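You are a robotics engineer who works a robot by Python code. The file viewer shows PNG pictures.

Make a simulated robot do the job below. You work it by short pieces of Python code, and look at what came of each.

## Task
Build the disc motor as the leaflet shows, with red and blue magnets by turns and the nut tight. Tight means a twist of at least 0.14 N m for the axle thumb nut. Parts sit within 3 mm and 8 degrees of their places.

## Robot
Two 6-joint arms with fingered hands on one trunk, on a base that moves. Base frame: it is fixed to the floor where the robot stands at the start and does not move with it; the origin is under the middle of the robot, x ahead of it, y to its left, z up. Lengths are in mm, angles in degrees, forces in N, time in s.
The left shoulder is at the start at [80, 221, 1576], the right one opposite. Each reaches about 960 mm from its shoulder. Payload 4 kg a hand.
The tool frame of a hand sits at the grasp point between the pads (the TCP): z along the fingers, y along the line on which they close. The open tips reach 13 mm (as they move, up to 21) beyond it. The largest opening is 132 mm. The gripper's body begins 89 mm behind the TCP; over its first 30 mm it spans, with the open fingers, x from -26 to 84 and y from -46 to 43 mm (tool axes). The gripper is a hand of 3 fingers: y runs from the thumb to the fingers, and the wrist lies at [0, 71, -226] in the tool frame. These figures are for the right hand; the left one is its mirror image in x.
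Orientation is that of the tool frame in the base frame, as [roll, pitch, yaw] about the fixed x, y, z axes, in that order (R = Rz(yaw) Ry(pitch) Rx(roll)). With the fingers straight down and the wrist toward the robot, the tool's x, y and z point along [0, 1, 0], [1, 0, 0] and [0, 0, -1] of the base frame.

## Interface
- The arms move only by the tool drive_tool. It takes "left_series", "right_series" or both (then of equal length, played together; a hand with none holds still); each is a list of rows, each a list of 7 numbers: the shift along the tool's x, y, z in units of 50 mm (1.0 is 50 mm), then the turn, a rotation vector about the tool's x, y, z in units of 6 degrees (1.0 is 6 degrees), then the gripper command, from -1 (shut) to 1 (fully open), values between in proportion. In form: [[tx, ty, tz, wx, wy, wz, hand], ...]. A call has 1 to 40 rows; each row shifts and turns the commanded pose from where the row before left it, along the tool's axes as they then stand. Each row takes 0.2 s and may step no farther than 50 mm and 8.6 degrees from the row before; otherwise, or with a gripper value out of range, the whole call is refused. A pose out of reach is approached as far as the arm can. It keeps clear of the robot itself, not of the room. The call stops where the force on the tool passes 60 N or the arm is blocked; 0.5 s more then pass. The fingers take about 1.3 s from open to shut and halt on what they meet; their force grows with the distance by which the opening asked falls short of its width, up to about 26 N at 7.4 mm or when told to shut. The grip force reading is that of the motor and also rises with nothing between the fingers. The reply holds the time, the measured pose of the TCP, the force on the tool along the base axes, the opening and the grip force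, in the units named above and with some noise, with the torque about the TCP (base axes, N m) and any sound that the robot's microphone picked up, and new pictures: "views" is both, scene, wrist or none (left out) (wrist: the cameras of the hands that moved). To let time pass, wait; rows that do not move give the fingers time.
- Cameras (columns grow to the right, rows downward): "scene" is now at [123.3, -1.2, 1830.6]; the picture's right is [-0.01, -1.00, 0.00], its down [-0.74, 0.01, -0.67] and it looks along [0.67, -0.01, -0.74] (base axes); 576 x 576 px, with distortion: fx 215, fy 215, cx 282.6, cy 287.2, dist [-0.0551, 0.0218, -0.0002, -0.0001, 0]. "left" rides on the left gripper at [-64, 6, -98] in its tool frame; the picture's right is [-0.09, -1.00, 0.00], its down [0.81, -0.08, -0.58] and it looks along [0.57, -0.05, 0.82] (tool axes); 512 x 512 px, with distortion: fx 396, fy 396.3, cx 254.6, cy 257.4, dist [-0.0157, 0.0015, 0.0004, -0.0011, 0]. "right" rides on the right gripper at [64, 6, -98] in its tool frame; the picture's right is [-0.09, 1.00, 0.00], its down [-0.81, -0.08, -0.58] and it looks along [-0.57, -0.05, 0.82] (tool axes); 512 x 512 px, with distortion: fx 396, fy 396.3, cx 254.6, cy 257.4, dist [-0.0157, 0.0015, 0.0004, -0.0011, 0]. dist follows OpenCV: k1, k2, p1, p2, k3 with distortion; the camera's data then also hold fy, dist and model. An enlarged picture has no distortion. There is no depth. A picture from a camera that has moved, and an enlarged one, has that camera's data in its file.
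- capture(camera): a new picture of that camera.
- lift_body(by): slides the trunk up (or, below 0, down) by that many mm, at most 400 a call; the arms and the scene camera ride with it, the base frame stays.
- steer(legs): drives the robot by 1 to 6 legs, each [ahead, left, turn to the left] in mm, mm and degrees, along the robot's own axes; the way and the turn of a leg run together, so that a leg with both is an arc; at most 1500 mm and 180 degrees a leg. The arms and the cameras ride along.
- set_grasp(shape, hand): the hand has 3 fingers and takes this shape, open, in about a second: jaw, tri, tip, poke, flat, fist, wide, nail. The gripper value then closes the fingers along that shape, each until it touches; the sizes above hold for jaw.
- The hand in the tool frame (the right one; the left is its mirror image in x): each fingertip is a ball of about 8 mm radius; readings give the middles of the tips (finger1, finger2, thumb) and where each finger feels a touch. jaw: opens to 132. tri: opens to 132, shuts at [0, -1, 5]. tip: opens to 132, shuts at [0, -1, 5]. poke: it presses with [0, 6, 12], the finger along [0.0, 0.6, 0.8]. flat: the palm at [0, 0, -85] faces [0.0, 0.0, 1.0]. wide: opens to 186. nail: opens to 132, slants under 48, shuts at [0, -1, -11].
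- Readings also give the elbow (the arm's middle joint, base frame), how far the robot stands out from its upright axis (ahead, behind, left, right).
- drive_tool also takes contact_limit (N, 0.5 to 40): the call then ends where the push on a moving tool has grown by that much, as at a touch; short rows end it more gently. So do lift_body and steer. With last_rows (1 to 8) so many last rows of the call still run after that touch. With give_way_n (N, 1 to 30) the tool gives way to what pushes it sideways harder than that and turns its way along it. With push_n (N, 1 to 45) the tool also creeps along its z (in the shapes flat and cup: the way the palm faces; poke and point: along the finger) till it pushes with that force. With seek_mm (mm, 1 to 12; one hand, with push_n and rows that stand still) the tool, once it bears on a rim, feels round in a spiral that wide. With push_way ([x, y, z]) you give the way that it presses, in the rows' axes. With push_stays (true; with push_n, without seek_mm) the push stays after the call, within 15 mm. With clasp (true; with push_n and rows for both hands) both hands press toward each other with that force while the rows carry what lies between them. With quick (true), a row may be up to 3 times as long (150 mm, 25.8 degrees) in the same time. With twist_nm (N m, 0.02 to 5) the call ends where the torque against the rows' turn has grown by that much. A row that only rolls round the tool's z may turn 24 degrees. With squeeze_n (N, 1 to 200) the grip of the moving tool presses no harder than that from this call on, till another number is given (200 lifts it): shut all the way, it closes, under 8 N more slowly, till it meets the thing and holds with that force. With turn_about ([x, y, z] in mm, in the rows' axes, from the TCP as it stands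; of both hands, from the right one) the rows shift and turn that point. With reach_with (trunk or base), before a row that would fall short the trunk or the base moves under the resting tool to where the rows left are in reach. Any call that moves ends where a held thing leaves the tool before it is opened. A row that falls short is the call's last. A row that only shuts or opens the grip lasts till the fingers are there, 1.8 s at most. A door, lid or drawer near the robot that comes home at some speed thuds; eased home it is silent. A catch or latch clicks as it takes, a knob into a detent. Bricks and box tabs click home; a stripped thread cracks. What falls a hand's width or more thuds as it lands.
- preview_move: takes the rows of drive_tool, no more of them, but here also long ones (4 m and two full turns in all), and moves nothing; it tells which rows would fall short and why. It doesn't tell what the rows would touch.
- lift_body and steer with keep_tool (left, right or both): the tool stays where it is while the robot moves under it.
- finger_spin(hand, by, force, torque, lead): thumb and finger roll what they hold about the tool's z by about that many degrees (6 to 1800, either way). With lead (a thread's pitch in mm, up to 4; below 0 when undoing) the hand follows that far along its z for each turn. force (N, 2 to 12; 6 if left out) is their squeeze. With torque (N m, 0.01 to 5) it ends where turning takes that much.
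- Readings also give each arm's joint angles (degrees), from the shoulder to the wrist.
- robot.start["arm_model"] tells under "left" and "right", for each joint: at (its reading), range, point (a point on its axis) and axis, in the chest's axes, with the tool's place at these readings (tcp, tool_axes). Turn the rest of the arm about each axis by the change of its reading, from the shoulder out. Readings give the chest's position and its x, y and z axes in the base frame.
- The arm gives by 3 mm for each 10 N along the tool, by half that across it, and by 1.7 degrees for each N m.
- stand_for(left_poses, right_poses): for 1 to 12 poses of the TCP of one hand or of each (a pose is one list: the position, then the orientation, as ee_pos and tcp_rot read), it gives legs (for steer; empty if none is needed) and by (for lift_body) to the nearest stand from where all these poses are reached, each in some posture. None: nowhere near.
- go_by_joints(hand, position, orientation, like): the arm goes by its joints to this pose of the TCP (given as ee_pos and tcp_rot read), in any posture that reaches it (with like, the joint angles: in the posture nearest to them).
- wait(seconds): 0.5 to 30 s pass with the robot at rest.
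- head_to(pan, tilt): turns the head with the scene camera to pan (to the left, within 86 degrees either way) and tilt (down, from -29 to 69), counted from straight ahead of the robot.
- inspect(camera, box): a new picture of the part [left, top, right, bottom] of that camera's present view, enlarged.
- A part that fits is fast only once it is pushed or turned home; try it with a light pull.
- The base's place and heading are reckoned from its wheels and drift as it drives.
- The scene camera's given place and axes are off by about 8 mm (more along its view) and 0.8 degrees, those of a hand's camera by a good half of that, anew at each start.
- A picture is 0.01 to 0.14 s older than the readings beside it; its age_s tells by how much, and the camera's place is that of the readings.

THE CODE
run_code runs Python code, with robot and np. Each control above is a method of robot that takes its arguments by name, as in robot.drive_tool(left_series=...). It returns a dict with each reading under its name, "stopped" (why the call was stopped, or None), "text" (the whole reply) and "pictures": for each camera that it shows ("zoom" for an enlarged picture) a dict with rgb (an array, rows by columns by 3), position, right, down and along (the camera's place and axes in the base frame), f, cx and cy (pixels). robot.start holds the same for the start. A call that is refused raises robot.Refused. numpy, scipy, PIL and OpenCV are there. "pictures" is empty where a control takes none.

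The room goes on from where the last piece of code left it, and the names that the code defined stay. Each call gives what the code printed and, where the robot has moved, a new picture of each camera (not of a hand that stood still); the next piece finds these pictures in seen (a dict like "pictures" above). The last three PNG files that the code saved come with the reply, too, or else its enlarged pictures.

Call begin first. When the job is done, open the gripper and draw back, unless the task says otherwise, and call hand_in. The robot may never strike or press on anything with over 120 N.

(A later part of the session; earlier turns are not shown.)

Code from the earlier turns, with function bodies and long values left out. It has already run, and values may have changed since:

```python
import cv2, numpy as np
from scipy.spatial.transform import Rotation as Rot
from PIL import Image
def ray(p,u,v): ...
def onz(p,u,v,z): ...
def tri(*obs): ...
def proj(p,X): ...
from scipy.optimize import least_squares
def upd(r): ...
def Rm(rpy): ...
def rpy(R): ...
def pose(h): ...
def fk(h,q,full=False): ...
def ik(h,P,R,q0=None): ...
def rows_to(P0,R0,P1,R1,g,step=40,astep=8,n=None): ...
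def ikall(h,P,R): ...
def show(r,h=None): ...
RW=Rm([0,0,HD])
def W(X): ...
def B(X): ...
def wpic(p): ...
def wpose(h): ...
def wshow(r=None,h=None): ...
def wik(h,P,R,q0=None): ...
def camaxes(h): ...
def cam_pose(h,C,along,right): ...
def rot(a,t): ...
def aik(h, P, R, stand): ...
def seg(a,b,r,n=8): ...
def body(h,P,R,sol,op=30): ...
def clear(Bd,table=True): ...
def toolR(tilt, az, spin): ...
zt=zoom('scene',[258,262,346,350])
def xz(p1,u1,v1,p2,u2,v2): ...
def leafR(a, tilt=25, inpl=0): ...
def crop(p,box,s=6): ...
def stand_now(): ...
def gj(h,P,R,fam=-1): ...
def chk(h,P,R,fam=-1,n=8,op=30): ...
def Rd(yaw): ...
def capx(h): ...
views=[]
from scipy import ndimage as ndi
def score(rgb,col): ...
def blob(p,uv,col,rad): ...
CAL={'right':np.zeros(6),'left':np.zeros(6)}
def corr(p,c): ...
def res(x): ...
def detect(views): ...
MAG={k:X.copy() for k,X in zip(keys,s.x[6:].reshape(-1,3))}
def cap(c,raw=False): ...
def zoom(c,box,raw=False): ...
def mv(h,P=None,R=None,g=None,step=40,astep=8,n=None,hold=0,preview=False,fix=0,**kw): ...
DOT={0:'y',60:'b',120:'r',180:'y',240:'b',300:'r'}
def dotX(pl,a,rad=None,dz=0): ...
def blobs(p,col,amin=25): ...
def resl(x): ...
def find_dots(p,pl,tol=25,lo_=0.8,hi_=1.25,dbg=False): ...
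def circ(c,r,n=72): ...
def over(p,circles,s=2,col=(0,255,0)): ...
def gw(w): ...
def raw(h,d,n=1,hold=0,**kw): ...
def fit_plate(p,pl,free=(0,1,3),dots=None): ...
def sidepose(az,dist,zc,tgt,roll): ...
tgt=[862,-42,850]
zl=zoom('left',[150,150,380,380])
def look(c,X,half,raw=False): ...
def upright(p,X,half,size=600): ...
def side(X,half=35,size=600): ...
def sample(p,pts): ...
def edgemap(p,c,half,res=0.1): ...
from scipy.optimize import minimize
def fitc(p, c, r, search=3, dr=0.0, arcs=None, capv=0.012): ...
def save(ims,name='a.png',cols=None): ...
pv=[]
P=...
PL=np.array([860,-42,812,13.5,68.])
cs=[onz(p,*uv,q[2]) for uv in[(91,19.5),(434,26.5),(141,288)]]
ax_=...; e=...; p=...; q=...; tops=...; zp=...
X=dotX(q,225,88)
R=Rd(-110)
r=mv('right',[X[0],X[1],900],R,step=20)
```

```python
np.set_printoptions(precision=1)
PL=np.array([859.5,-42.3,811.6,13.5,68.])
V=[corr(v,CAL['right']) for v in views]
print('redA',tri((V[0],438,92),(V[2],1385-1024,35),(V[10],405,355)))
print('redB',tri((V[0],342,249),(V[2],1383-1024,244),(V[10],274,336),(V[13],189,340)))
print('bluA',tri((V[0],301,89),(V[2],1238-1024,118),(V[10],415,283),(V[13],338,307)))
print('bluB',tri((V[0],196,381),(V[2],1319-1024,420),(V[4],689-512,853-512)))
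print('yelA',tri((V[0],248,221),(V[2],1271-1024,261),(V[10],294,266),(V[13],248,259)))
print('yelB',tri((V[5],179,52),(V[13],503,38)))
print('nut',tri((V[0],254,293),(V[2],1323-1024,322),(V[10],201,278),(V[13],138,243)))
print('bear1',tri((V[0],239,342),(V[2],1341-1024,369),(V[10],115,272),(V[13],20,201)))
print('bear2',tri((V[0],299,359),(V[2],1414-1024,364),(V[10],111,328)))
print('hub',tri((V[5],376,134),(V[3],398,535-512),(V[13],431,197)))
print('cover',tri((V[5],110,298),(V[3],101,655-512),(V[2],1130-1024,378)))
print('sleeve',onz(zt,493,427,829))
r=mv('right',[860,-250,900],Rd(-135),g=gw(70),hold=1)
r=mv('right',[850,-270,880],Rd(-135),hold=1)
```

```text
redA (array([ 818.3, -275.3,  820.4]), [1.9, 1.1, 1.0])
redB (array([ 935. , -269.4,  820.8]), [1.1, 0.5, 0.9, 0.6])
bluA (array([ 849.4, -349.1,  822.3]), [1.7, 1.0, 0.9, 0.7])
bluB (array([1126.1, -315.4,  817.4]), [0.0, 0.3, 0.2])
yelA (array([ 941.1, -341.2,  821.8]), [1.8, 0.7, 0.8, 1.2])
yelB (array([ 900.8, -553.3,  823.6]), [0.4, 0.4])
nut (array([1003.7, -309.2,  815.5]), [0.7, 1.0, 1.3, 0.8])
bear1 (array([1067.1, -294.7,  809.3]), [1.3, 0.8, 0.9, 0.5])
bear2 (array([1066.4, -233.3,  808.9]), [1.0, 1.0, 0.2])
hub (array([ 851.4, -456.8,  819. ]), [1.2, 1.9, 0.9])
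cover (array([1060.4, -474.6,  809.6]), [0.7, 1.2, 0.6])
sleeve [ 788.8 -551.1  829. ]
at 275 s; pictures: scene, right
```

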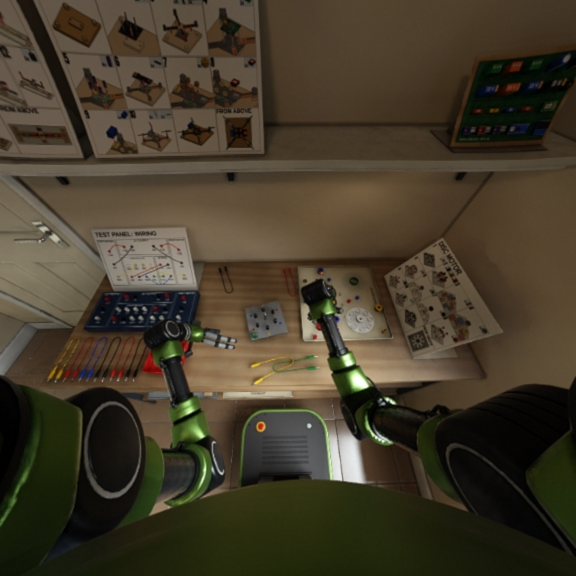

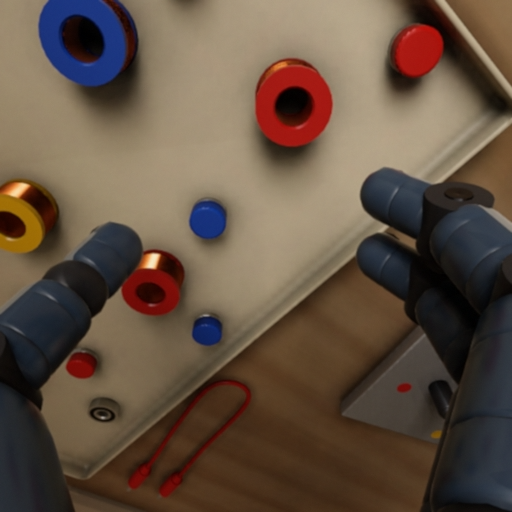

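```python
np.set_printoptions(precision=2)
TP={'redA':[818.3,-275.3,821.5],'redB':[935,-269.4,821.5],'bluA':[849.4,-349.1,821.5],'bluB':[1126,-315.4,820],'yelA':[941.1,-341.2,821.5],'yelB':[900.8,-553.3,822],
 'nut':[1003.7,-309.2,815.5],'bear1':[1067.1,-294.7,809.3],'bear2':[1066.4,-233.3,809],'hub':[851.4,-456.8,819],'cover':[1060.4,-474.6,810],'sleeve':[792,-550,829]}
z=look('right',TP['redA'],24)
o=fitc(z,TP['redA'],15,search=3,dr=1.5);i=fitc(z,o[0],7.5,search=0.6,dr=1.2);print(o,i)
z2=look('right',TP['redB'],24)
o2=fitc(z2,TP['redB'],15,search=3,dr=1.5);i2=fitc(z2,o2[0],7.5,search=0.6,dr=1.2);print(o2,i2)
s_=side([818,-275,812],25)
save([over(z,[o[:2],i[:2]],1),over(z2,[o2[:2],i2[:2],(o2[0]-[0,0,20],o2[1])],1),s_['rgb']])
```

```text
(array([ 819.31, -275.18,  821.5 ]), 14.932631094948167, 0.9999574187484631) (array([ 819.16, -275.39,  821.5 ]), 7.327072432404194, 0.9987394498939907)
(array([ 935.05, -269.34,  821.5 ]), 14.737890127324462, 0.918801784077209) (array([ 934.3 , -269.69,  821.5 ]), 7.342698324969252, 0.9808376233025872)
at 275 s; pictures: a.png
```

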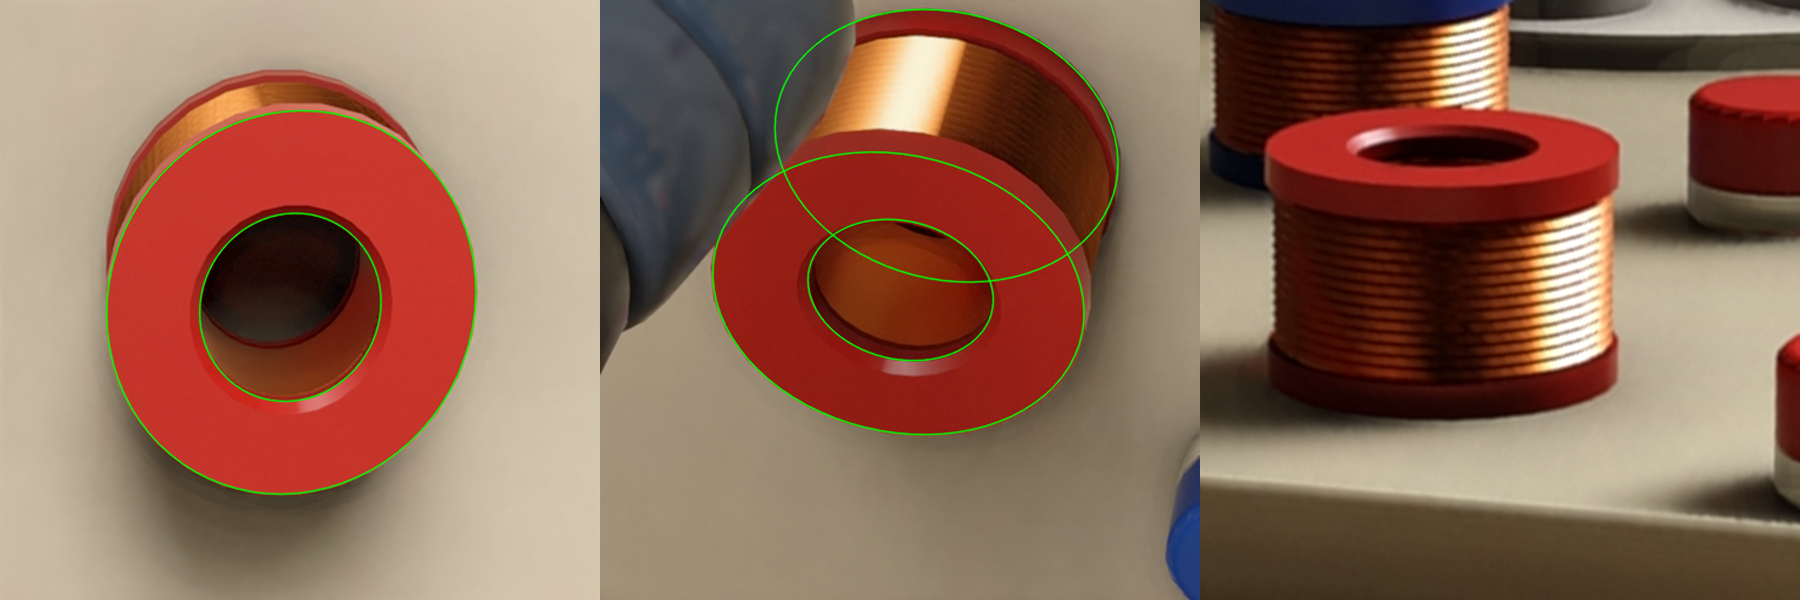

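```python
np.set_printoptions(precision=1)
for k,X in MAG.items(): TP[k]=[X[0],X[1],812.5]
RAD={k:(15 if k[:3] in('red','blu','yel') else 8) for k in TP};RAD.update(nut=12,bear1=11,bear2=11,hub=18,cover=19,sleeve=6)
INTRAY=set(TP)
def fingers(P,R,w):
    y=w/2+8;o=[]
    for x,s in((12,1),(-12,1),(0,-1)):
        pts=[P+R@np.array(v,float) for v in([x,s*y,5],[x,s*(y+18),-11],[x,s*(y+38),-42])]
        o+=[seg(pts[0],pts[1],9,5),seg(pts[1],pts[2],11,5)]
    return np.vstack(o)
def cyl_clear(F,cyls):
    best=(999,None)
    for k,(x,y,top,r) in cyls.items():
        d=(np.hypot(np.maximum(0,np.hypot(F[:,0]-x,F[:,1]-y)-r),np.maximum(0,F[:,2]-top))-F[:,3]).min()
        if d<best[0]:best=(round(float(d),1),k)
    return best
def tray_cyls(excl):
    c={k:(*TP[k],RAD[k]) for k in INTRAY if k!=excl}
    if 'hub' in c: c['disc']=(*TP['hub'][:2],811,62)
    for i,(x,y) in enumerate([(978,-393),(926,-396),(867,-396)]):c['peg%d'%i]=(x,y,814,6)
    for t in np.linspace(0,1,80):
        for j,(x,y) in enumerate([(757+400*t,-199),(757+400*t,-583),(757,-199-384*t),(1157,-199-384*t)]): c['rim%d_%.2f'%(j,t)]=(x,y,812,2)
    return c
def reach(P,R,cz=None,h='right'):
    s=stand_now();s=s if cz is None else s[:3]+(cz,)
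    o=[x for x in aik(h,np.array(P,float),R,s) if x[0][5]<0]
    return o[0][0] if o else None
def yaws(k,ztcp,w,cz=None,rng=range(-190,-55,10)):
    c=tray_cyls(k);out=[]
    for yaw in rng:
        P=np.array([*TP[k][:2],ztcp]);q=reach(P,Rd(yaw),cz);q2=reach(P+[0,0,60],Rd(yaw),cz)
        if q is None or q2 is None or q[6]>0 or q2[6]>0: continue
        out.append((yaw,*cyl_clear(fingers(P,Rd(yaw),w),c),int(q[3])))
    return out
for k in('redA','redB','bluA','yelA','yelB'): print(k,yaws(k,821,44))
print('bluB',yaws('bluB',820,44,1280))
```

```text
redA [(-180, 12.3, 'r3', 85), (-170, 11.6, 'bluA', 87), (-160, 8.0, 'r4', 89), (-150, 3.9, 'r4', 92), (-140, 1.7, 'r4', 94), (-130, 2.2, 'r4', 96), (-120, 5.1, 'r4', 97), (-110, 3.4, 'r4', 99), (-100, 1.6, 'r4', 100), (-90, 2.5, 'r4', 100)]
redB [(-190, 0.1, 'b3', 50), (-180, -1.6, 'b3', 55), (-170, -1.5, 'b3', 59), (-160, 1.2, 'b3', 63), (-150, 5.6, 'b3', 66), (-140, 8.5, 'b4', 69), (-130, 4.0, 'b4', 72), (-120, 0.9, 'b4', 74), (-110, -0.4, 'b4', 76), (-100, 0.6, 'b4', 78), (-90, 3.8, 'b4', 78)]
bluA [(-190, 6.1, 'disc', 79), (-180, 5.4, 'disc', 82), (-170, 3.7, 'peg2', 84), (-160, 2.2, 'peg2', 87), (-150, 3.4, 'peg2', 89), (-140, 0.1, 'r3', 91), (-130, -2.8, 'r3', 93), (-120, -3.1, 'r3', 94), (-110, -0.7, 'r3', 95), (-100, 1.0, 'r3', 96)]
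yelA [(-190, 2.0, 'redB', 53), (-180, 3.2, 'redB', 57), (-170, 3.1, 'redB', 61), (-160, 2.0, 'redB', 65), (-150, 3.8, 'redB', 68), (-140, 8.5, 'redB', 71), (-130, 12.4, 'peg0', 74), (-120, 17.6, 'peg0', 76), (-110, 20.3, 'bluA', 77), (-100, 18.2, 'bluA', 78)]
yelB [(-190, -5.0, 'rim1_0.34', 62), (-180, -5.0, 'rim1_0.35', 65), (-170, -5.0, 'rim1_0.37', 69), (-160, -4.9, 'rim1_0.38', 71), (-150, -4.5, 'rim1_0.39', 74), (-140, -2.8, 'rim1_0.41', 75), (-130, 0.3, 'rim1_0.42', 77), (-120, 4.2, 'rim1_0.43', 77)]
bluB [(-130, -2.3, 'rim3_0.35', 20), (-120, -4.7, 'rim3_0.34', 30), (-110, -5.9, 'rim3_0.33', 35), (-100, -6.0, 'rim3_0.32', 38)]
at 275 s; pictures: none, as the robot has not moved
```

```python
def tool(X,h='right'):
    P,R=wpose(h);return R.T@(np.array(X)-P)
def locate(X,r,search=3,half=None,dr=0.0,**k):
    z=look('right',X,half or r+10);c,rr,sc=fitc(z,X,r,search=search,dr=dr,**k);return c,rr,sc,z
def approach(k,yaw,w,ztcp,r,off=(0,1.2),hover=28,search=3):
    R=Rd(yaw);X=np.array(TP[k],float);o=R@np.array([off[0],off[1],0])
    mv('right',[X[0]-o[0],X[1]-o[1],ztcp+hover],R,g=gw(w),hold=1)
    c,rr,sc,z=locate(X,r,search);print('hover fit',c,round(sc,2));ims=[over(z,[(c,rr)],1)]
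    mv('right',[c[0]-o[0],c[1]-o[1],ztcp+hover/2],R,step=8,fix=1)
    c,rr,sc,z=locate(c,r,2);print('near fit',c,round(sc,2),'tool',tool(c));ims.append(over(z,[(c,rr)],1))
    r_=mv('right',[c[0]-o[0],c[1]-o[1],ztcp],R,step=4,contact_limit=3)
    c,rr,sc,z=locate(c,r,2.4);t=tool(c);print('down fit',c,round(sc,2),'tool',t);ims.append(over(z,[(c,rr)],1))
    TP[k]=c.tolist()
    return ims,t,r_
ims,t,r=approach('redA',-165,44,821,15);wshow(r,'right');save(ims)
```

```text
hover fit [ 819.1 -275.9  821.5] 0.99
near fit [ 819.5 -275.8  821.5] 0.99 tool [-0.6  2.8 11.6]
down fit [ 819.2 -275.4  821.5] 0.98 tool [ 0.6  1.5 -1.2]
stopped=None t=279.5
 right P [ 820.1 -276.7  820.3] rpy [ 179.8   -0.1 -164.6] F [ 0.4 -0.1 -0.7] M [0.0, -0.02, -0.01] w 44.0 gf 0.1 q [-18, 6, 0, 90, -40, -96, -92]
at 280 s; pictures: scene, right, a.png
```

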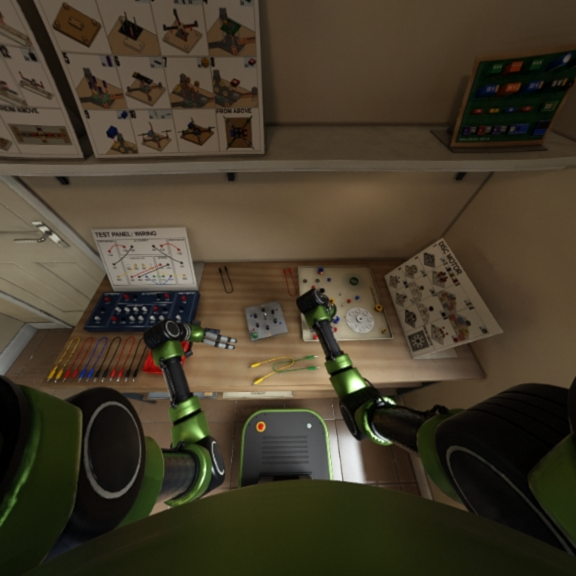

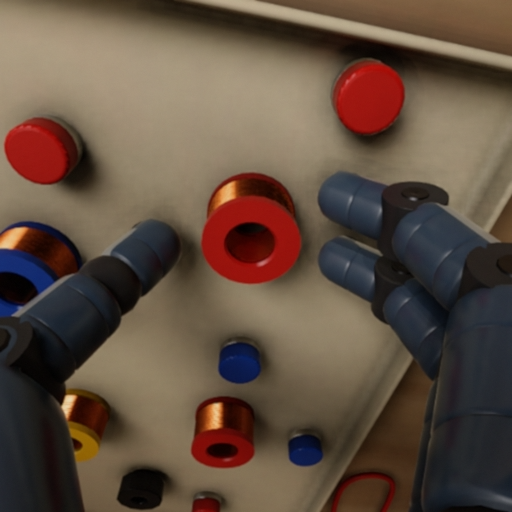

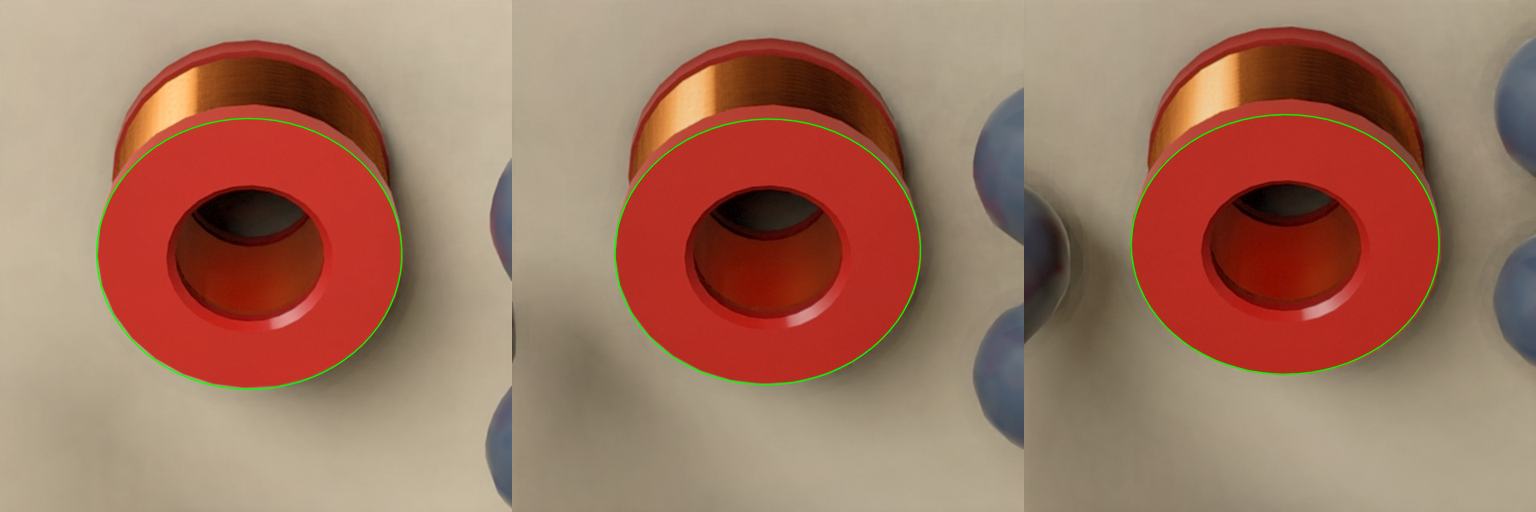

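```python
def close(sq=8,h='right'):
    r=mv(h,g=-1,n=1,squeeze_n=sq);r=mv(h,n=1,hold=1)
    print('closed w',r[h+'_grip_width'],'f',r[h+'_finger_force'],'tips',r[h+'_fingertips'],'touch',r.get(h+'_touch'),'F',np.array(r[h+'_ft_force'])@RW);return r
def inhand(t0,r,search=3,dr=0.0,**k):
    P,R=wpose('right');c,rr,sc,z=locate(P+R@np.array(t0),r,search,dr=dr,**k);return tool(c),rr,sc,z,c
r=close(8)
P,R=wpose('right');r=mv('right',P+[0,0,12],step=4);r=mv('right',P+[0,0,60],step=16,hold=1);wshow(r,'right');INTRAY.discard('redA')
t,rr,sc,z,c=inhand(t,15,dr=0.6);print(t,rr,sc)
s_=side(c-[0,0,10],30)
save([over(z,[(c,rr),(c-[0,0,20],rr)],1),over(s_,[(c,15),(c-[0,0,20],15)],1)])
```

```text
closed w 21.7 f 5.9 tips [[11.9, 20.2, 4.6], [-12.2, 17.7, 6.0], [0.0, -20.1, 3.7]] touch [[7.6, 14.3, 5.3], [-7.2, 11.8, 5.0], [-0.3, -12.7, 3.9]] F [ 0.8 -0.2  0.8]
stopped=None t=284.3
 right P [ 820.8 -277.1  880.9] rpy [ 179.9   -0.1 -164.6] F [-0.4 -0.3 -0.4] M [0.01, 0.02, 0.02] w 21.7 gf 5.8 q [-18, 7, 0, 99, -41, -104, -98]
[ 2.5  1.2 -1.2] 15.020316573954641 0.9717724505913806
at 284 s; pictures: scene, right, a.png
```

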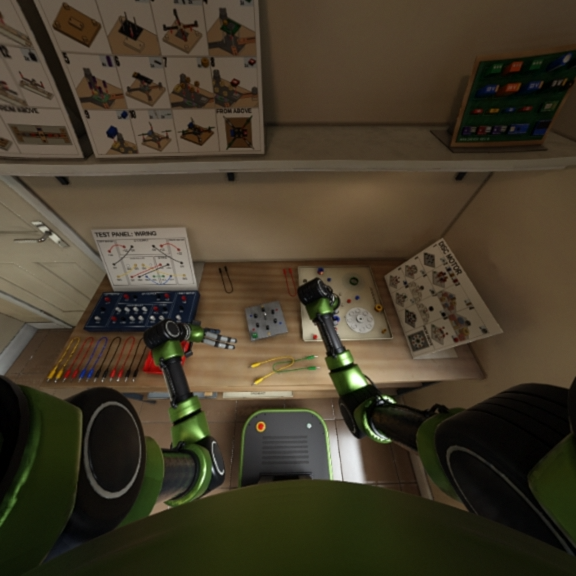

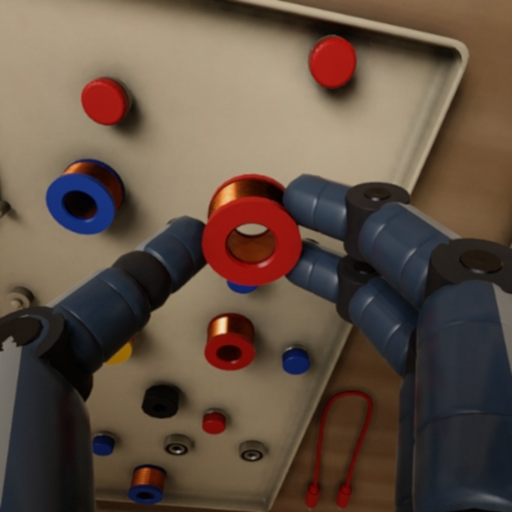

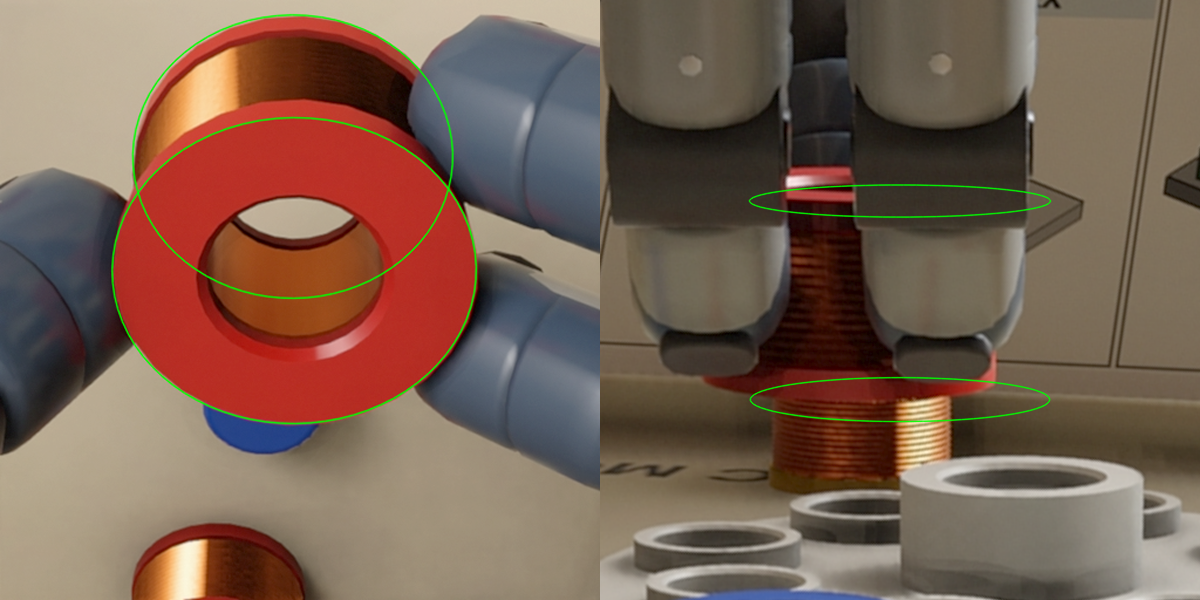

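```python
def plate_now(p=None,free=(0,1)):
    p=p or cap('right');d=find_dots(p,PL,tol=18,lo_=0.72,hi_=1.12)
    if len(d)<1: return None,0,0
    return fit_plate(p,PL,free if len(d)>=3 else (0,1),dots=d)
def carry(X,t,yaw,**k):
    R=Rd(yaw);return mv('right',np.array(X)-R@np.array(t),R,**k)
T=dotX(PL,300,45,22);tb=t+[0,0,20]
print(chk('right',T+[0,0,75],Rd(-75)))
r=mv('right',[850,-200,910],Rd(-120),step=25,astep=6)
r=carry(T+[0,0,50],tb,-75,step=25,astep=6,hold=1);print(plate_now(free=(0,1,2,3)))
r=carry(T+[0,0,15],tb,-75,step=10,hold=1,fix=1);q,e,n=plate_now();print(q,e,n)
t,rr,sc,z,c=inhand(t,15);print(t,'coil-post',c-[0,0,20]-dotX(q,300,45,22))
s_=side(c-[0,0,10],70,900)
save([over(s_,[(c,15),(c-[0,0,20],15)]+[(dotX(q,a,45,22),5.2) for a in DOT]+[(dotX(q,0,0,60.5),2.9)],1)])
```

```text
[[98, -40, -98, -105], [97, -38, -93, -112], [97, -36, -88, -119], [96, -33, -83, -127], [95, -28, -78, -135], [93, -23, -74, -144], [91, -17, -70, -154], [88, -10, -68, -164]]
(array([858.3, -42.2, 810.7,  13.6,  68. ]), np.float64(0.15326154277544066), 3)
[859.3 -41.  811.6  13.5  68. ] 0.4610975341090021 3
[ 1.8  0.2 -1.2] coil-post [ 3.1 -0.8 15.2]
at 291 s; pictures: scene, right, a.png
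```

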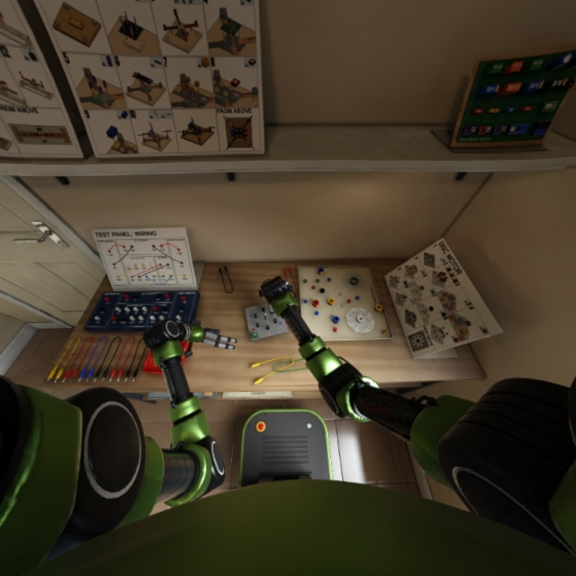

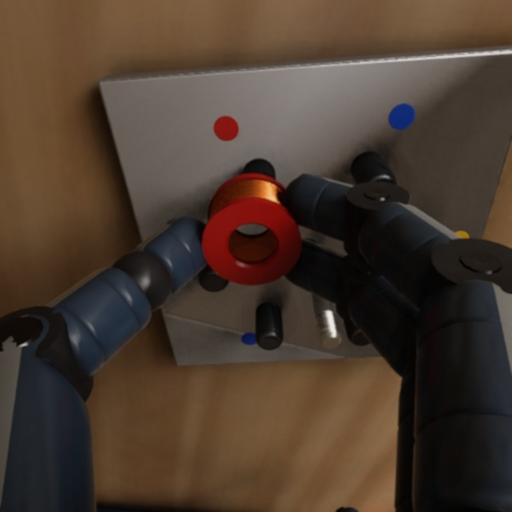

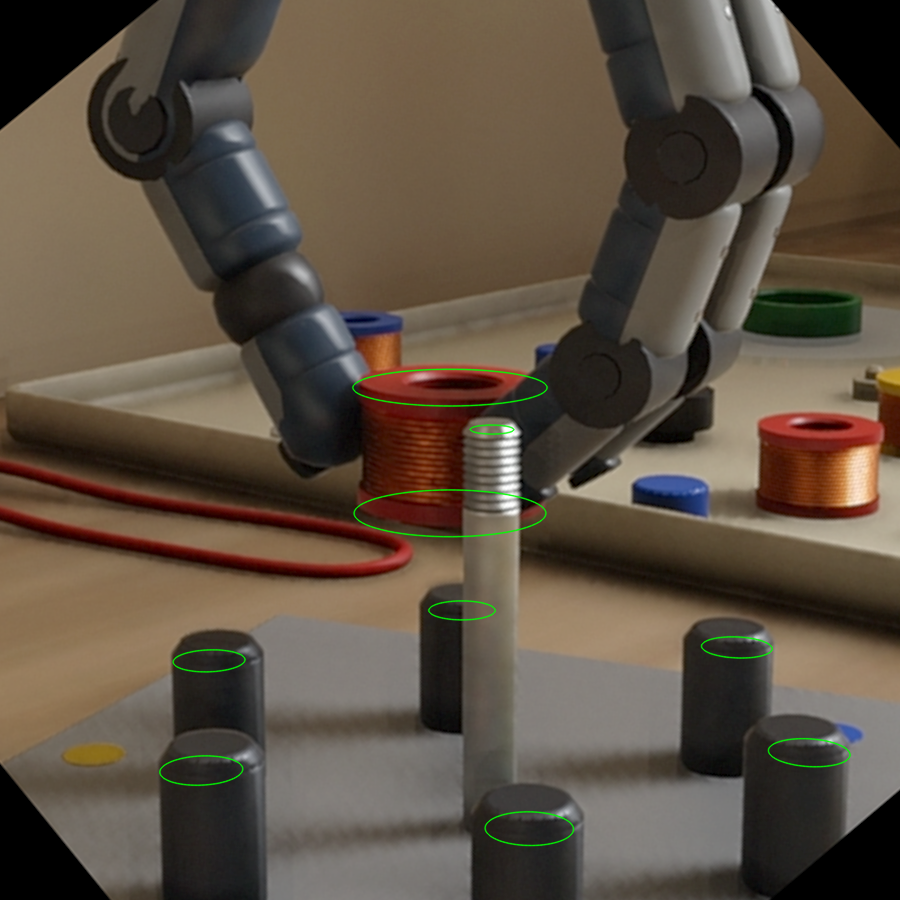

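```python
p=cap('right');d=find_dots(p,PL,tol=18,lo_=0.5,hi_=1.2,dbg=True);print(d)
q2,e,n=fit_plate(p,PL,(0,1,2,3),dots={a:d[a] for a in(240,300,60) if a in d});print(q2,e)
z=look('right',c-[0,0,25],55)
save([over(z,[(c,15),(c-[0,0,20],15)]+[(dotX(q,a,45,22),5.2) for a in DOT]+[(dotX(q,a,45,0),7) for a in DOT]+[(dotX(q,a),4.8) for a in DOT]+[(dotX(q,0,0,60.5),2.9)],2)])
# side camera: resect on plate features
sp=s_
pts={(0,45,22):(218,636),(60,45,22):(213,738),(120,45,22):(527,793),(180,45,22):(795,722),(240,45,22):(727,624),(0,0,60.5):(492,422),(0,68,0):(94,754)}
def f(x):
    pp=corr(sp,x);return np.concatenate([proj(pp,dotX(q,*k))[0]-uv for k,uv in pts.items()])
s=least_squares(f,np.zeros(6));print(s.x,s.fun)
```

```text
0 107.4 1.01
60 0.8 0.85
120 61.9 0.63
180 210.3 0.95
240 4.1 1.01
300 3.3 0.97
{60: array([249.2, 338.4]), 240: array([401.6, 116.2]), 300: array([225.9, 127.9])}
[859.3 -40.8 811.2  13.3  68. ] 0.29152028773352656
[ -1.6   1.8 -13.5  -0.    0.3  -0.1] [ 0.5  2.1  1.   1.8  0.5  0.3 -1.1  1.7 -1.9  2.  -0.7 -6.6  1.6 -1.3]
at 291 s; pictures: a.png
```

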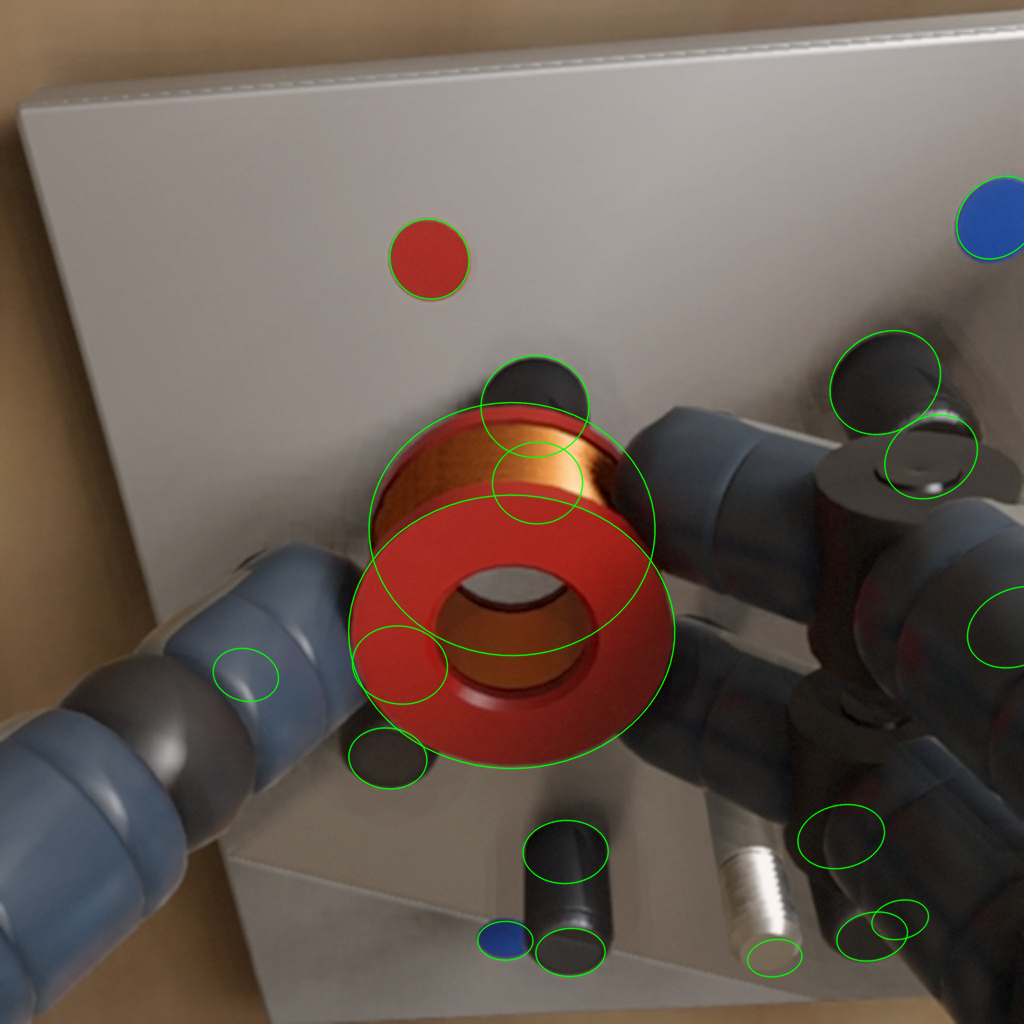

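```python
SIDEC=s.x.copy()
def side(X,half=35,size=600):
    z=look('left',X,half*1.25)
    # apply the side correction in the axes of the calibrating view
    A=np.stack([sp['right'],sp['down'],sp['along']],1);Rc=A@Rot.from_rotvec(np.radians(SIDEC[3:6])).as_matrix()@A.T
    z['position']=z['position']+A@SIDEC[:3]
    for k in('right','down','along'): z[k]=Rc@z[k]
    return upright(z,X,half,size)
def fingers(P,R,w):
    y=w/2+8;o=[]
    for x,s in((12,1),(-12,1),(0,-1)):
        pts=[P+R@np.array(v,float) for v in(([x,y,5],[x,y+21,-8],[x,y+35,-43]) if s>0 else ([x,-y-1,4],[x,-y-14,-15],[x,-y-32,-45]))]
        o+=[seg(pts[0],pts[1],9.5,6),seg(pts[1],pts[2],11,5)]
    return np.vstack(o)
def plate_cyls(a,filled):
    c={'axle':(*dotX(PL,0,0)[:2],PL[2]+61.5,4),'term':(*(PL[:2]+(Rm([0,0,PL[3]])@[-64,56,0])[:2]),PL[2]+16,14)}
    for b in DOT:
        if b==a: continue
        c['post%d'%b]=(*dotX(PL,b,45)[:2],PL[2]+22,7)
        if b in filled: c['coil%d'%b]=(*dotX(PL,b,45)[:2],PL[2]+20,15)
    return c
def lowest(a,yaw,filled,t=(1,1,-1),w=34):
    R=Rd(yaw);c=plate_cyls(a,filled);best=None
    for zc in np.arange(30,-0.1,-1):
        P=dotX(PL,a,45,20+zc)-R@np.array(t);q=reach(P,R)
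        if q is None or q[6]>0: return None
        if min(cyl_clear(fingers(P,R,ww),c)[0] for ww in(22,w))<1.5: break
        best=zc
    return best
for a in DOT:
    for f in([],list(DOT)):
        print(a,len(f),[(y,lowest(a,y,f)) for y in range(-180,-60,10)])
```

```text
0 0 [(-180, None), (-170, np.float64(11.0)), (-160, np.float64(14.0)), (-150, np.float64(13.0)), (-140, np.float64(11.0)), (-130, np.float64(11.0)), (-120, np.float64(14.0)), (-110, None), (-100, None), (-90, None), (-80, None), (-70, None)]
0 6 [(-180, None), (-170, np.float64(17.0)), (-160, np.float64(17.0)), (-150, np.float64(16.0)), (-140, np.float64(14.0)), (-130, np.float64(15.0)), (-120, np.float64(17.0)), (-110, None), (-100, None), (-90, None), (-80, None), (-70, None)]
60 0 [(-180, None), (-170, np.float64(0.0)), (-160, np.float64(0.0)), (-150, np.float64(8.0)), (-140, np.float64(11.0)), (-130, np.float64(9.0)), (-120, np.float64(3.0)), (-110, np.float64(11.0)), (-100, np.float64(14.0)), (-90, np.float64(13.0)), (-80, np.float64(11.0)), (-70, np.float64(11.0))]
60 6 [(-180, None), (-170, np.float64(6.0)), (-160, np.float64(14.0)), (-150, np.float64(16.0)), (-140, np.float64(16.0)), (-130, np.float64(16.0)), (-120, np.float64(15.0)), (-110, np.float64(17.0)), (-100, np.float64(17.0)), (-90, np.float64(16.0)), (-80, np.float64(14.0)), (-70, np.float64(15.0))]
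120 0 [(-180, np.float64(3.0)), (-170, np.float64(0.0)), (-160, np.float64(0.0)), (-150, None), (-140, None), (-130, None), (-120, None), (-110, np.float64(12.0)), (-100, np.float64(9.0)), (-90, np.float64(11.0)), (-80, np.float64(12.0)), (-70, np.float64(13.0))]
120 6 [(-180, np.float64(15.0)), (-170, np.float64(10.0)), (-160, np.float64(0.0)), (-150, None), (-140, None), (-130, None), (-120, None), (-110, np.float64(12.0)), (-100, np.float64(14.0)), (-90, np.float64(16.0)), (-80, np.float64(16.0)), (-70, np.float64(16.0))]
180 0 [(-180, None), (-170, np.float64(14.0)), (-160, np.float64(12.0)), (-150, np.float64(8.0)), (-140, np.float64(11.0)), (-130, np.float64(9.0)), (-120, np.float64(3.0)), (-110, np.float64(0.0)), (-100, np.float64(0.0)), (-90, None), (-80, None), (-70, None)]
180 6 [(-180, None), (-170, np.float64(17.0)), (-160, np.float64(17.0)), (-150, np.float64(16.0)), (-140, np.float64(16.0)), (-130, np.float64(16.0)), (-120, np.float64(15.0)), (-110, np.float64(10.0)), (-100, np.float64(0.0)), (-90, None), (-80, None), (-70, None)]
240 0 [(-180, None), (-170, None), (-160, None), (-150, np.float64(13.0)), (-140, np.float64(11.0)), (-130, np.float64(11.0)), (-120, np.float64(14.0)), (-110, np.float64(14.0)), (-100, np.float64(12.0)), (-90, np.float64(8.0)), (-80, np.float64(11.0)), (-70, np.float64(9.0))]
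240 6 [(-180, None), (-170, None), (-160, None), (-150, np.float64(16.0)), (-140, np.float64(14.0)), (-130, np.float64(15.0)), (-120, np.float64(17.0)), (-110, np.float64(17.0)), (-100, np.float64(17.0)), (-90, np.float64(16.0)), (-80, np.float64(16.0)), (-70, np.float64(16.0))]
300 0 [(-180, np.float64(14.0)), (-170, None), (-160, None), (-150, None), (-140, None), (-130, None), (-120, None), (-110, None), (-100, None), (-90, np.float64(13.0)), (-80, np.float64(11.0)), (-70, np.float64(11.0))]
300 6 [(-180, np.float64(17.0)), (-170, None), (-160, None), (-150, None), (-140, None), (-130, None), (-120, None), (-110, None), (-100, None), (-90, np.float64(16.0)), (-80, np.float64(14.0)), (-70, np.float64(15.0))]
at 291 s; pictures: none, as the robot has not moved
```

```python
def coil_err(a,t):
    q,e,n=plate_now();tt,rr,sc,z,c=inhand(t,15,2)
    assert n>=2 and e<1.6 and sc>0.6,(n,e,sc)
    return c-[0,0,20]-dotX(q,a,45,22),tt,q
def align_coil(a,t,gap=5):
    for i in range(5):
        e,t,q=coil_err(a,t);print(' err',e,'t',t)
        if np.hypot(e[0],e[1])<0.9 and abs(e[2]-gap)<2.5: break
        raw('right',[-e[0],-e[1],gap-e[2]],n=max(1,int(abs(gap-e[2])/5)),hold=1)
    return e,t,q
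def Fw(r,h='right'): return np.array(r.get(h+'_mean force',r[h+'_ft_force']))@RW
e,t,q=align_coil(300,t)
r=raw('right',[0,0,-(e[2]+22-12)],n=8,contact_limit=3.5);print(r['stopped']);r=raw('right',[0,0,0],n=3);print(Fw(r));wshow(r,'right')
e,t,q=coil_err(300,t);print(e,t)
save([side(dotX(PL,300,45,25),45)['rgb']])
```

```text
err [ 3.1 -0.8 15.2] t [ 1.8  0.2 -1.2]
 err [-0.7  1.5  3.6] t [ 3.2 -0.4 -1.2]
 err [0.  0.8 5.2] t [ 1.5 -0.8 -1.2]
None
[ 0.2  1.8 -0.5]
stopped=None t=295.6
 right P [890.8 -72.5 843.7] rpy [-179.8    0.1  -75.2] F [ 0.2  0.7 -0.5] M [0.03, -0.01, -0.01] w 20.9 gf 5.6 q [-31, 17, 0, 80, -12, -57, -161]
[ 0.2 -1.6 -8.7] [ 3.1  0.8 -1.2]
at 296 s; pictures: scene, right, a.png
```

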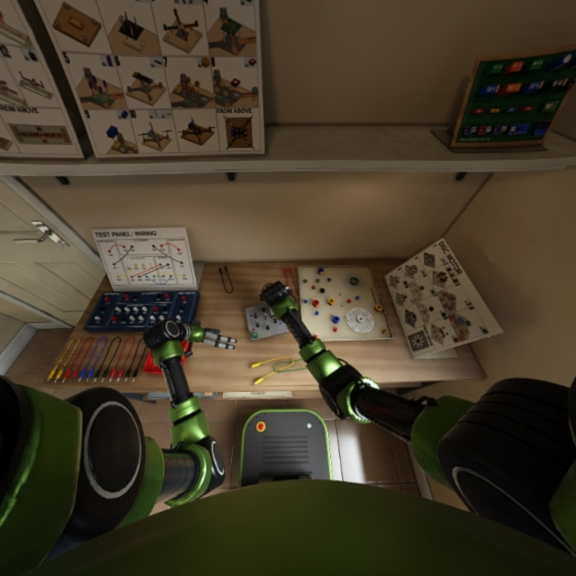

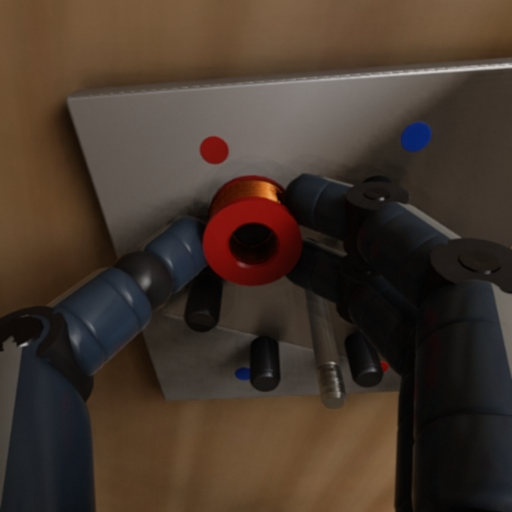

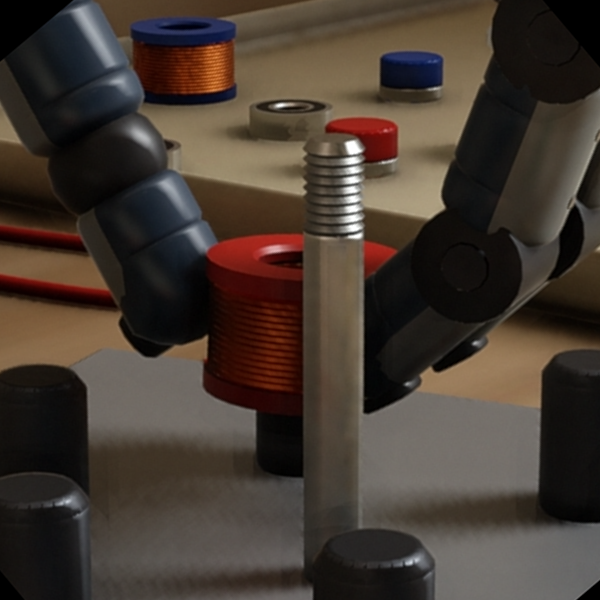

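```python
r=raw('right',[0,0.5,-2],n=2,contact_limit=3)
r=mv('right',g=gw(34),n=1,hold=3);print(r['text'][:200] if 'sound' in r['text'] else '', [l for l in r['text'].split('\n') if 'sound' in l or 'hear' in l])
r=raw('right',[0,0,15],n=3);r=raw('right',[0,0,50],n=3,hold=1)
q,e,n=plate_now(free=(0,1,3));print(q,e,n)
s_=side(dotX(PL,300,45,15),45)
z=look('right',dotX(PL,300,45,20),40)
save([over(s_,[(dotX(PL,300,45,20),15),(dotX(PL,300,45,0),15)],1),over(z,[(dotX(q,300,45,20),15)],1)])
```

```text
[]
[858.5 -42.4 811.6  13.5  68. ] 0.5061375268021111 3
at 300 s; pictures: scene, right, a.png
```

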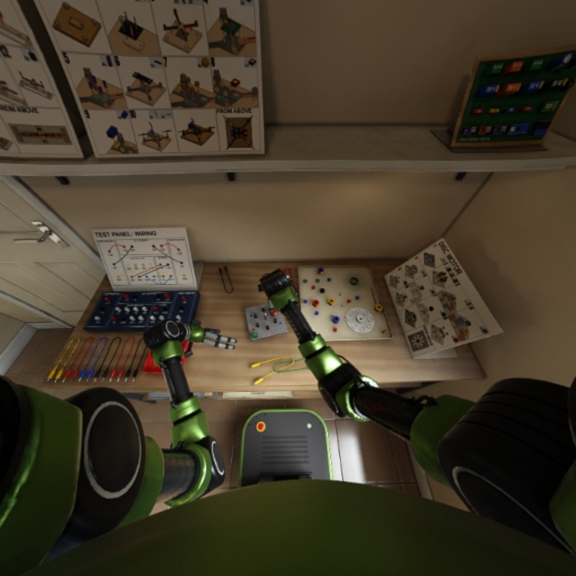

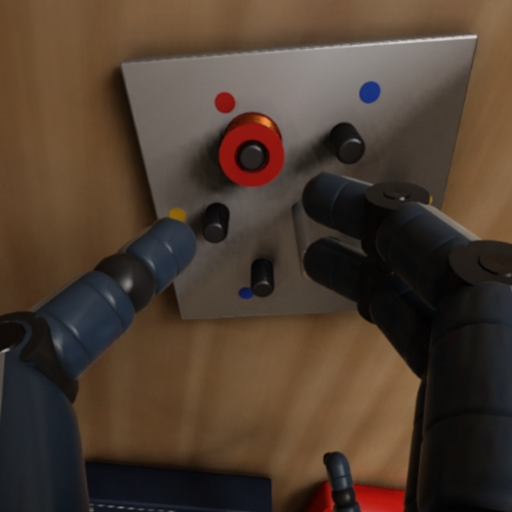

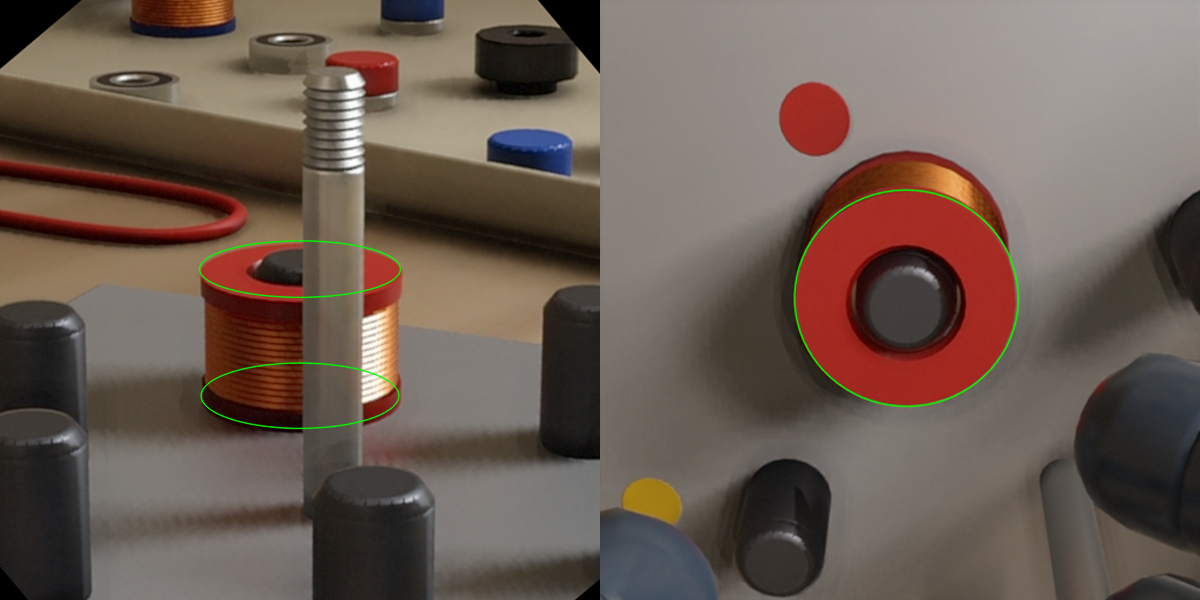

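```python
def sync(): return upd(robot.wait(seconds=0.5))
def locate(X,r,search=3,half=None,dr=0.0,**k):
    sync();z=look('right',X,half or r+10);c,rr,sc=fitc(z,X,r,search=search,dr=dr,**k);return c,rr,sc,z
def inhand(t0,r,search=3,dr=0.0,**k):
    sync();P,R=wpose('right');X=P+R@np.array(t0);z=look('right',X,r+10);c,rr,sc=fitc(z,X,r,search=search,dr=dr,**k);return tool(c),rr,sc,z,c
def okpath(P,R):
    c=chk('right',P,R,n=10);return None not in c and all(x[3]<0 for x in c)
def goto(P,yaw,**k):
    R=Rd(yaw) if np.isscalar(yaw) else yaw;P=np.array(P,float);k.setdefault('step',30);k.setdefault('astep',7)
    if not okpath(P,R):
        P0=wpose('right')[0];M=(P+P0)/2;M[2]=max(P[2],P0[2])
        assert okpath(M,Rd(-125)),'no path 1'
        mv('right',M,Rd(-125),**k)
        assert okpath(P,R),'no path 2'
    return mv('right',P,R,**k)
ZT=905
def up(z=None):
    z=z or ZT;P,R=wpose('right')
    if z-P[2]>14: raw('right',[0,0,12],n=3)
    P,R=wpose('right')
    if okpath([P[0],P[1],z],R): return mv('right',[P[0],P[1],z],step=20)
    return goto([P[0],P[1],z],-130)
def pick_coil(k,yaw,w=42,ztcp=821.5):
    goto([*TP[k][:2],ZT-10],yaw,g=gw(w))
    ims,t,r=approach(k,yaw,w,ztcp,15)
    assert abs(t[0])<2.6 and abs(t[1]-1.2)<3 and abs(t[2])<3,t
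    close(8);up();INTRAY.discard(k)
    t,rr,sc,z,c=inhand(t,15,4,dr=0.6);print('in hand',t,round(rr,2),round(sc,2));assert sc>0.75 and abs(rr-15)<0.45
    return t,[ims[-1],over(z,[(c,rr),(c-[0,0,20],rr)],1)]
FILLED=[300]
def place_coil(a,yaw,t):
    drop=max(lowest(a,yaw,FILLED,t),6);print('drop',drop)
    R=Rd(yaw);T=dotX(PL,a,45,22);P=T-R@(t+[0,0,20])
    goto([P[0],P[1],ZT],yaw);print(plate_now(free=(0,1,3)))
    mv('right',P+[0,0,14],R,step=12,hold=1,contact_limit=4)
    e,t,q=align_coil(a,t)
    r=raw('right',[0,0,-(e[2]+22-drop)],n=9,contact_limit=3.5);s1=r['stopped'];r=raw('right',[0,0,0],n=3);F=Fw(r)
    e,t,q=coil_err(a,t);print('after',s1 and s1[:40],e,F)
    im=side(dotX(PL,a,45,25),45,512)['rgb']
    if e[2]>-4.5 or F[2]>2.5: save([im]);raise RuntimeError('not on')
    mv('right',g=gw(34),n=1,hold=3);up();FILLED.append(a)
    q,e,n=plate_now();z=look('right',dotX(PL,a,45,20),40)
    return [im,over(side(dotX(PL,a,45,15),45,512),[(dotX(PL,a,45,20),15)],1),over(z,[(dotX(q if n else PL,a,45,20),15)],1)]
t,ims=pick_coil('yelA',-115);save(ims,'b.png')
ims=place_coil(0,-140,t);save(ims)
```

```text
hover fit [ 941.9 -341.3  821.5] 0.99
near fit [ 941.6 -341.6  821.5] 0.98 tool [ 0.9  1.8 16.1]
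down fit [ 942.1 -342.   821.5] 0.94 tool [ 0.3 -1.2 -0.9]
closed w 21.6 f 7.9 tips [[12.0, 19.9, 7.0], [-12.8, 19.0, 4.8], [0.2, -19.6, 4.3]] touch [[8.8, 12.7, 5.1], [-8.2, 14.4, 5.1], [-0.7, -13.3, 4.2]] F [-0.5 -0.2  1. ]
in hand [-0.9 -0.  -0.9] 15.21 0.96
drop 10.0
(array([858. , -42.7, 811.6,  13.5,  68. ]), np.float64(0.24308968550240287), 2)
Traceback (most recent call last):
  File "code68", line 46, in <module>
    ims=place_coil(0,-140,t);save(ims)
  File "code68", line 37, in place_coil
    e,t,q=align_coil(a,t)
          ~~~~~~~~~~^^^^^
  File "code66", line 8, in align_coil
    e,t,q=coil_err(a,t);print(' err',e,'t',t)
          ~~~~~~~~^^^^^
  File "code66", line 4, in coil_err
    assert n>=2 and e<1.6 and sc>0.6,(n,e,sc)
           ^^^^^^^^^^^^^^^^^^^^^^^^^
AssertionError: (1, np.float64(1.168362410351881e-10), 0.9463926066954814)
at 321 s; pictures: scene, right, b.png
```

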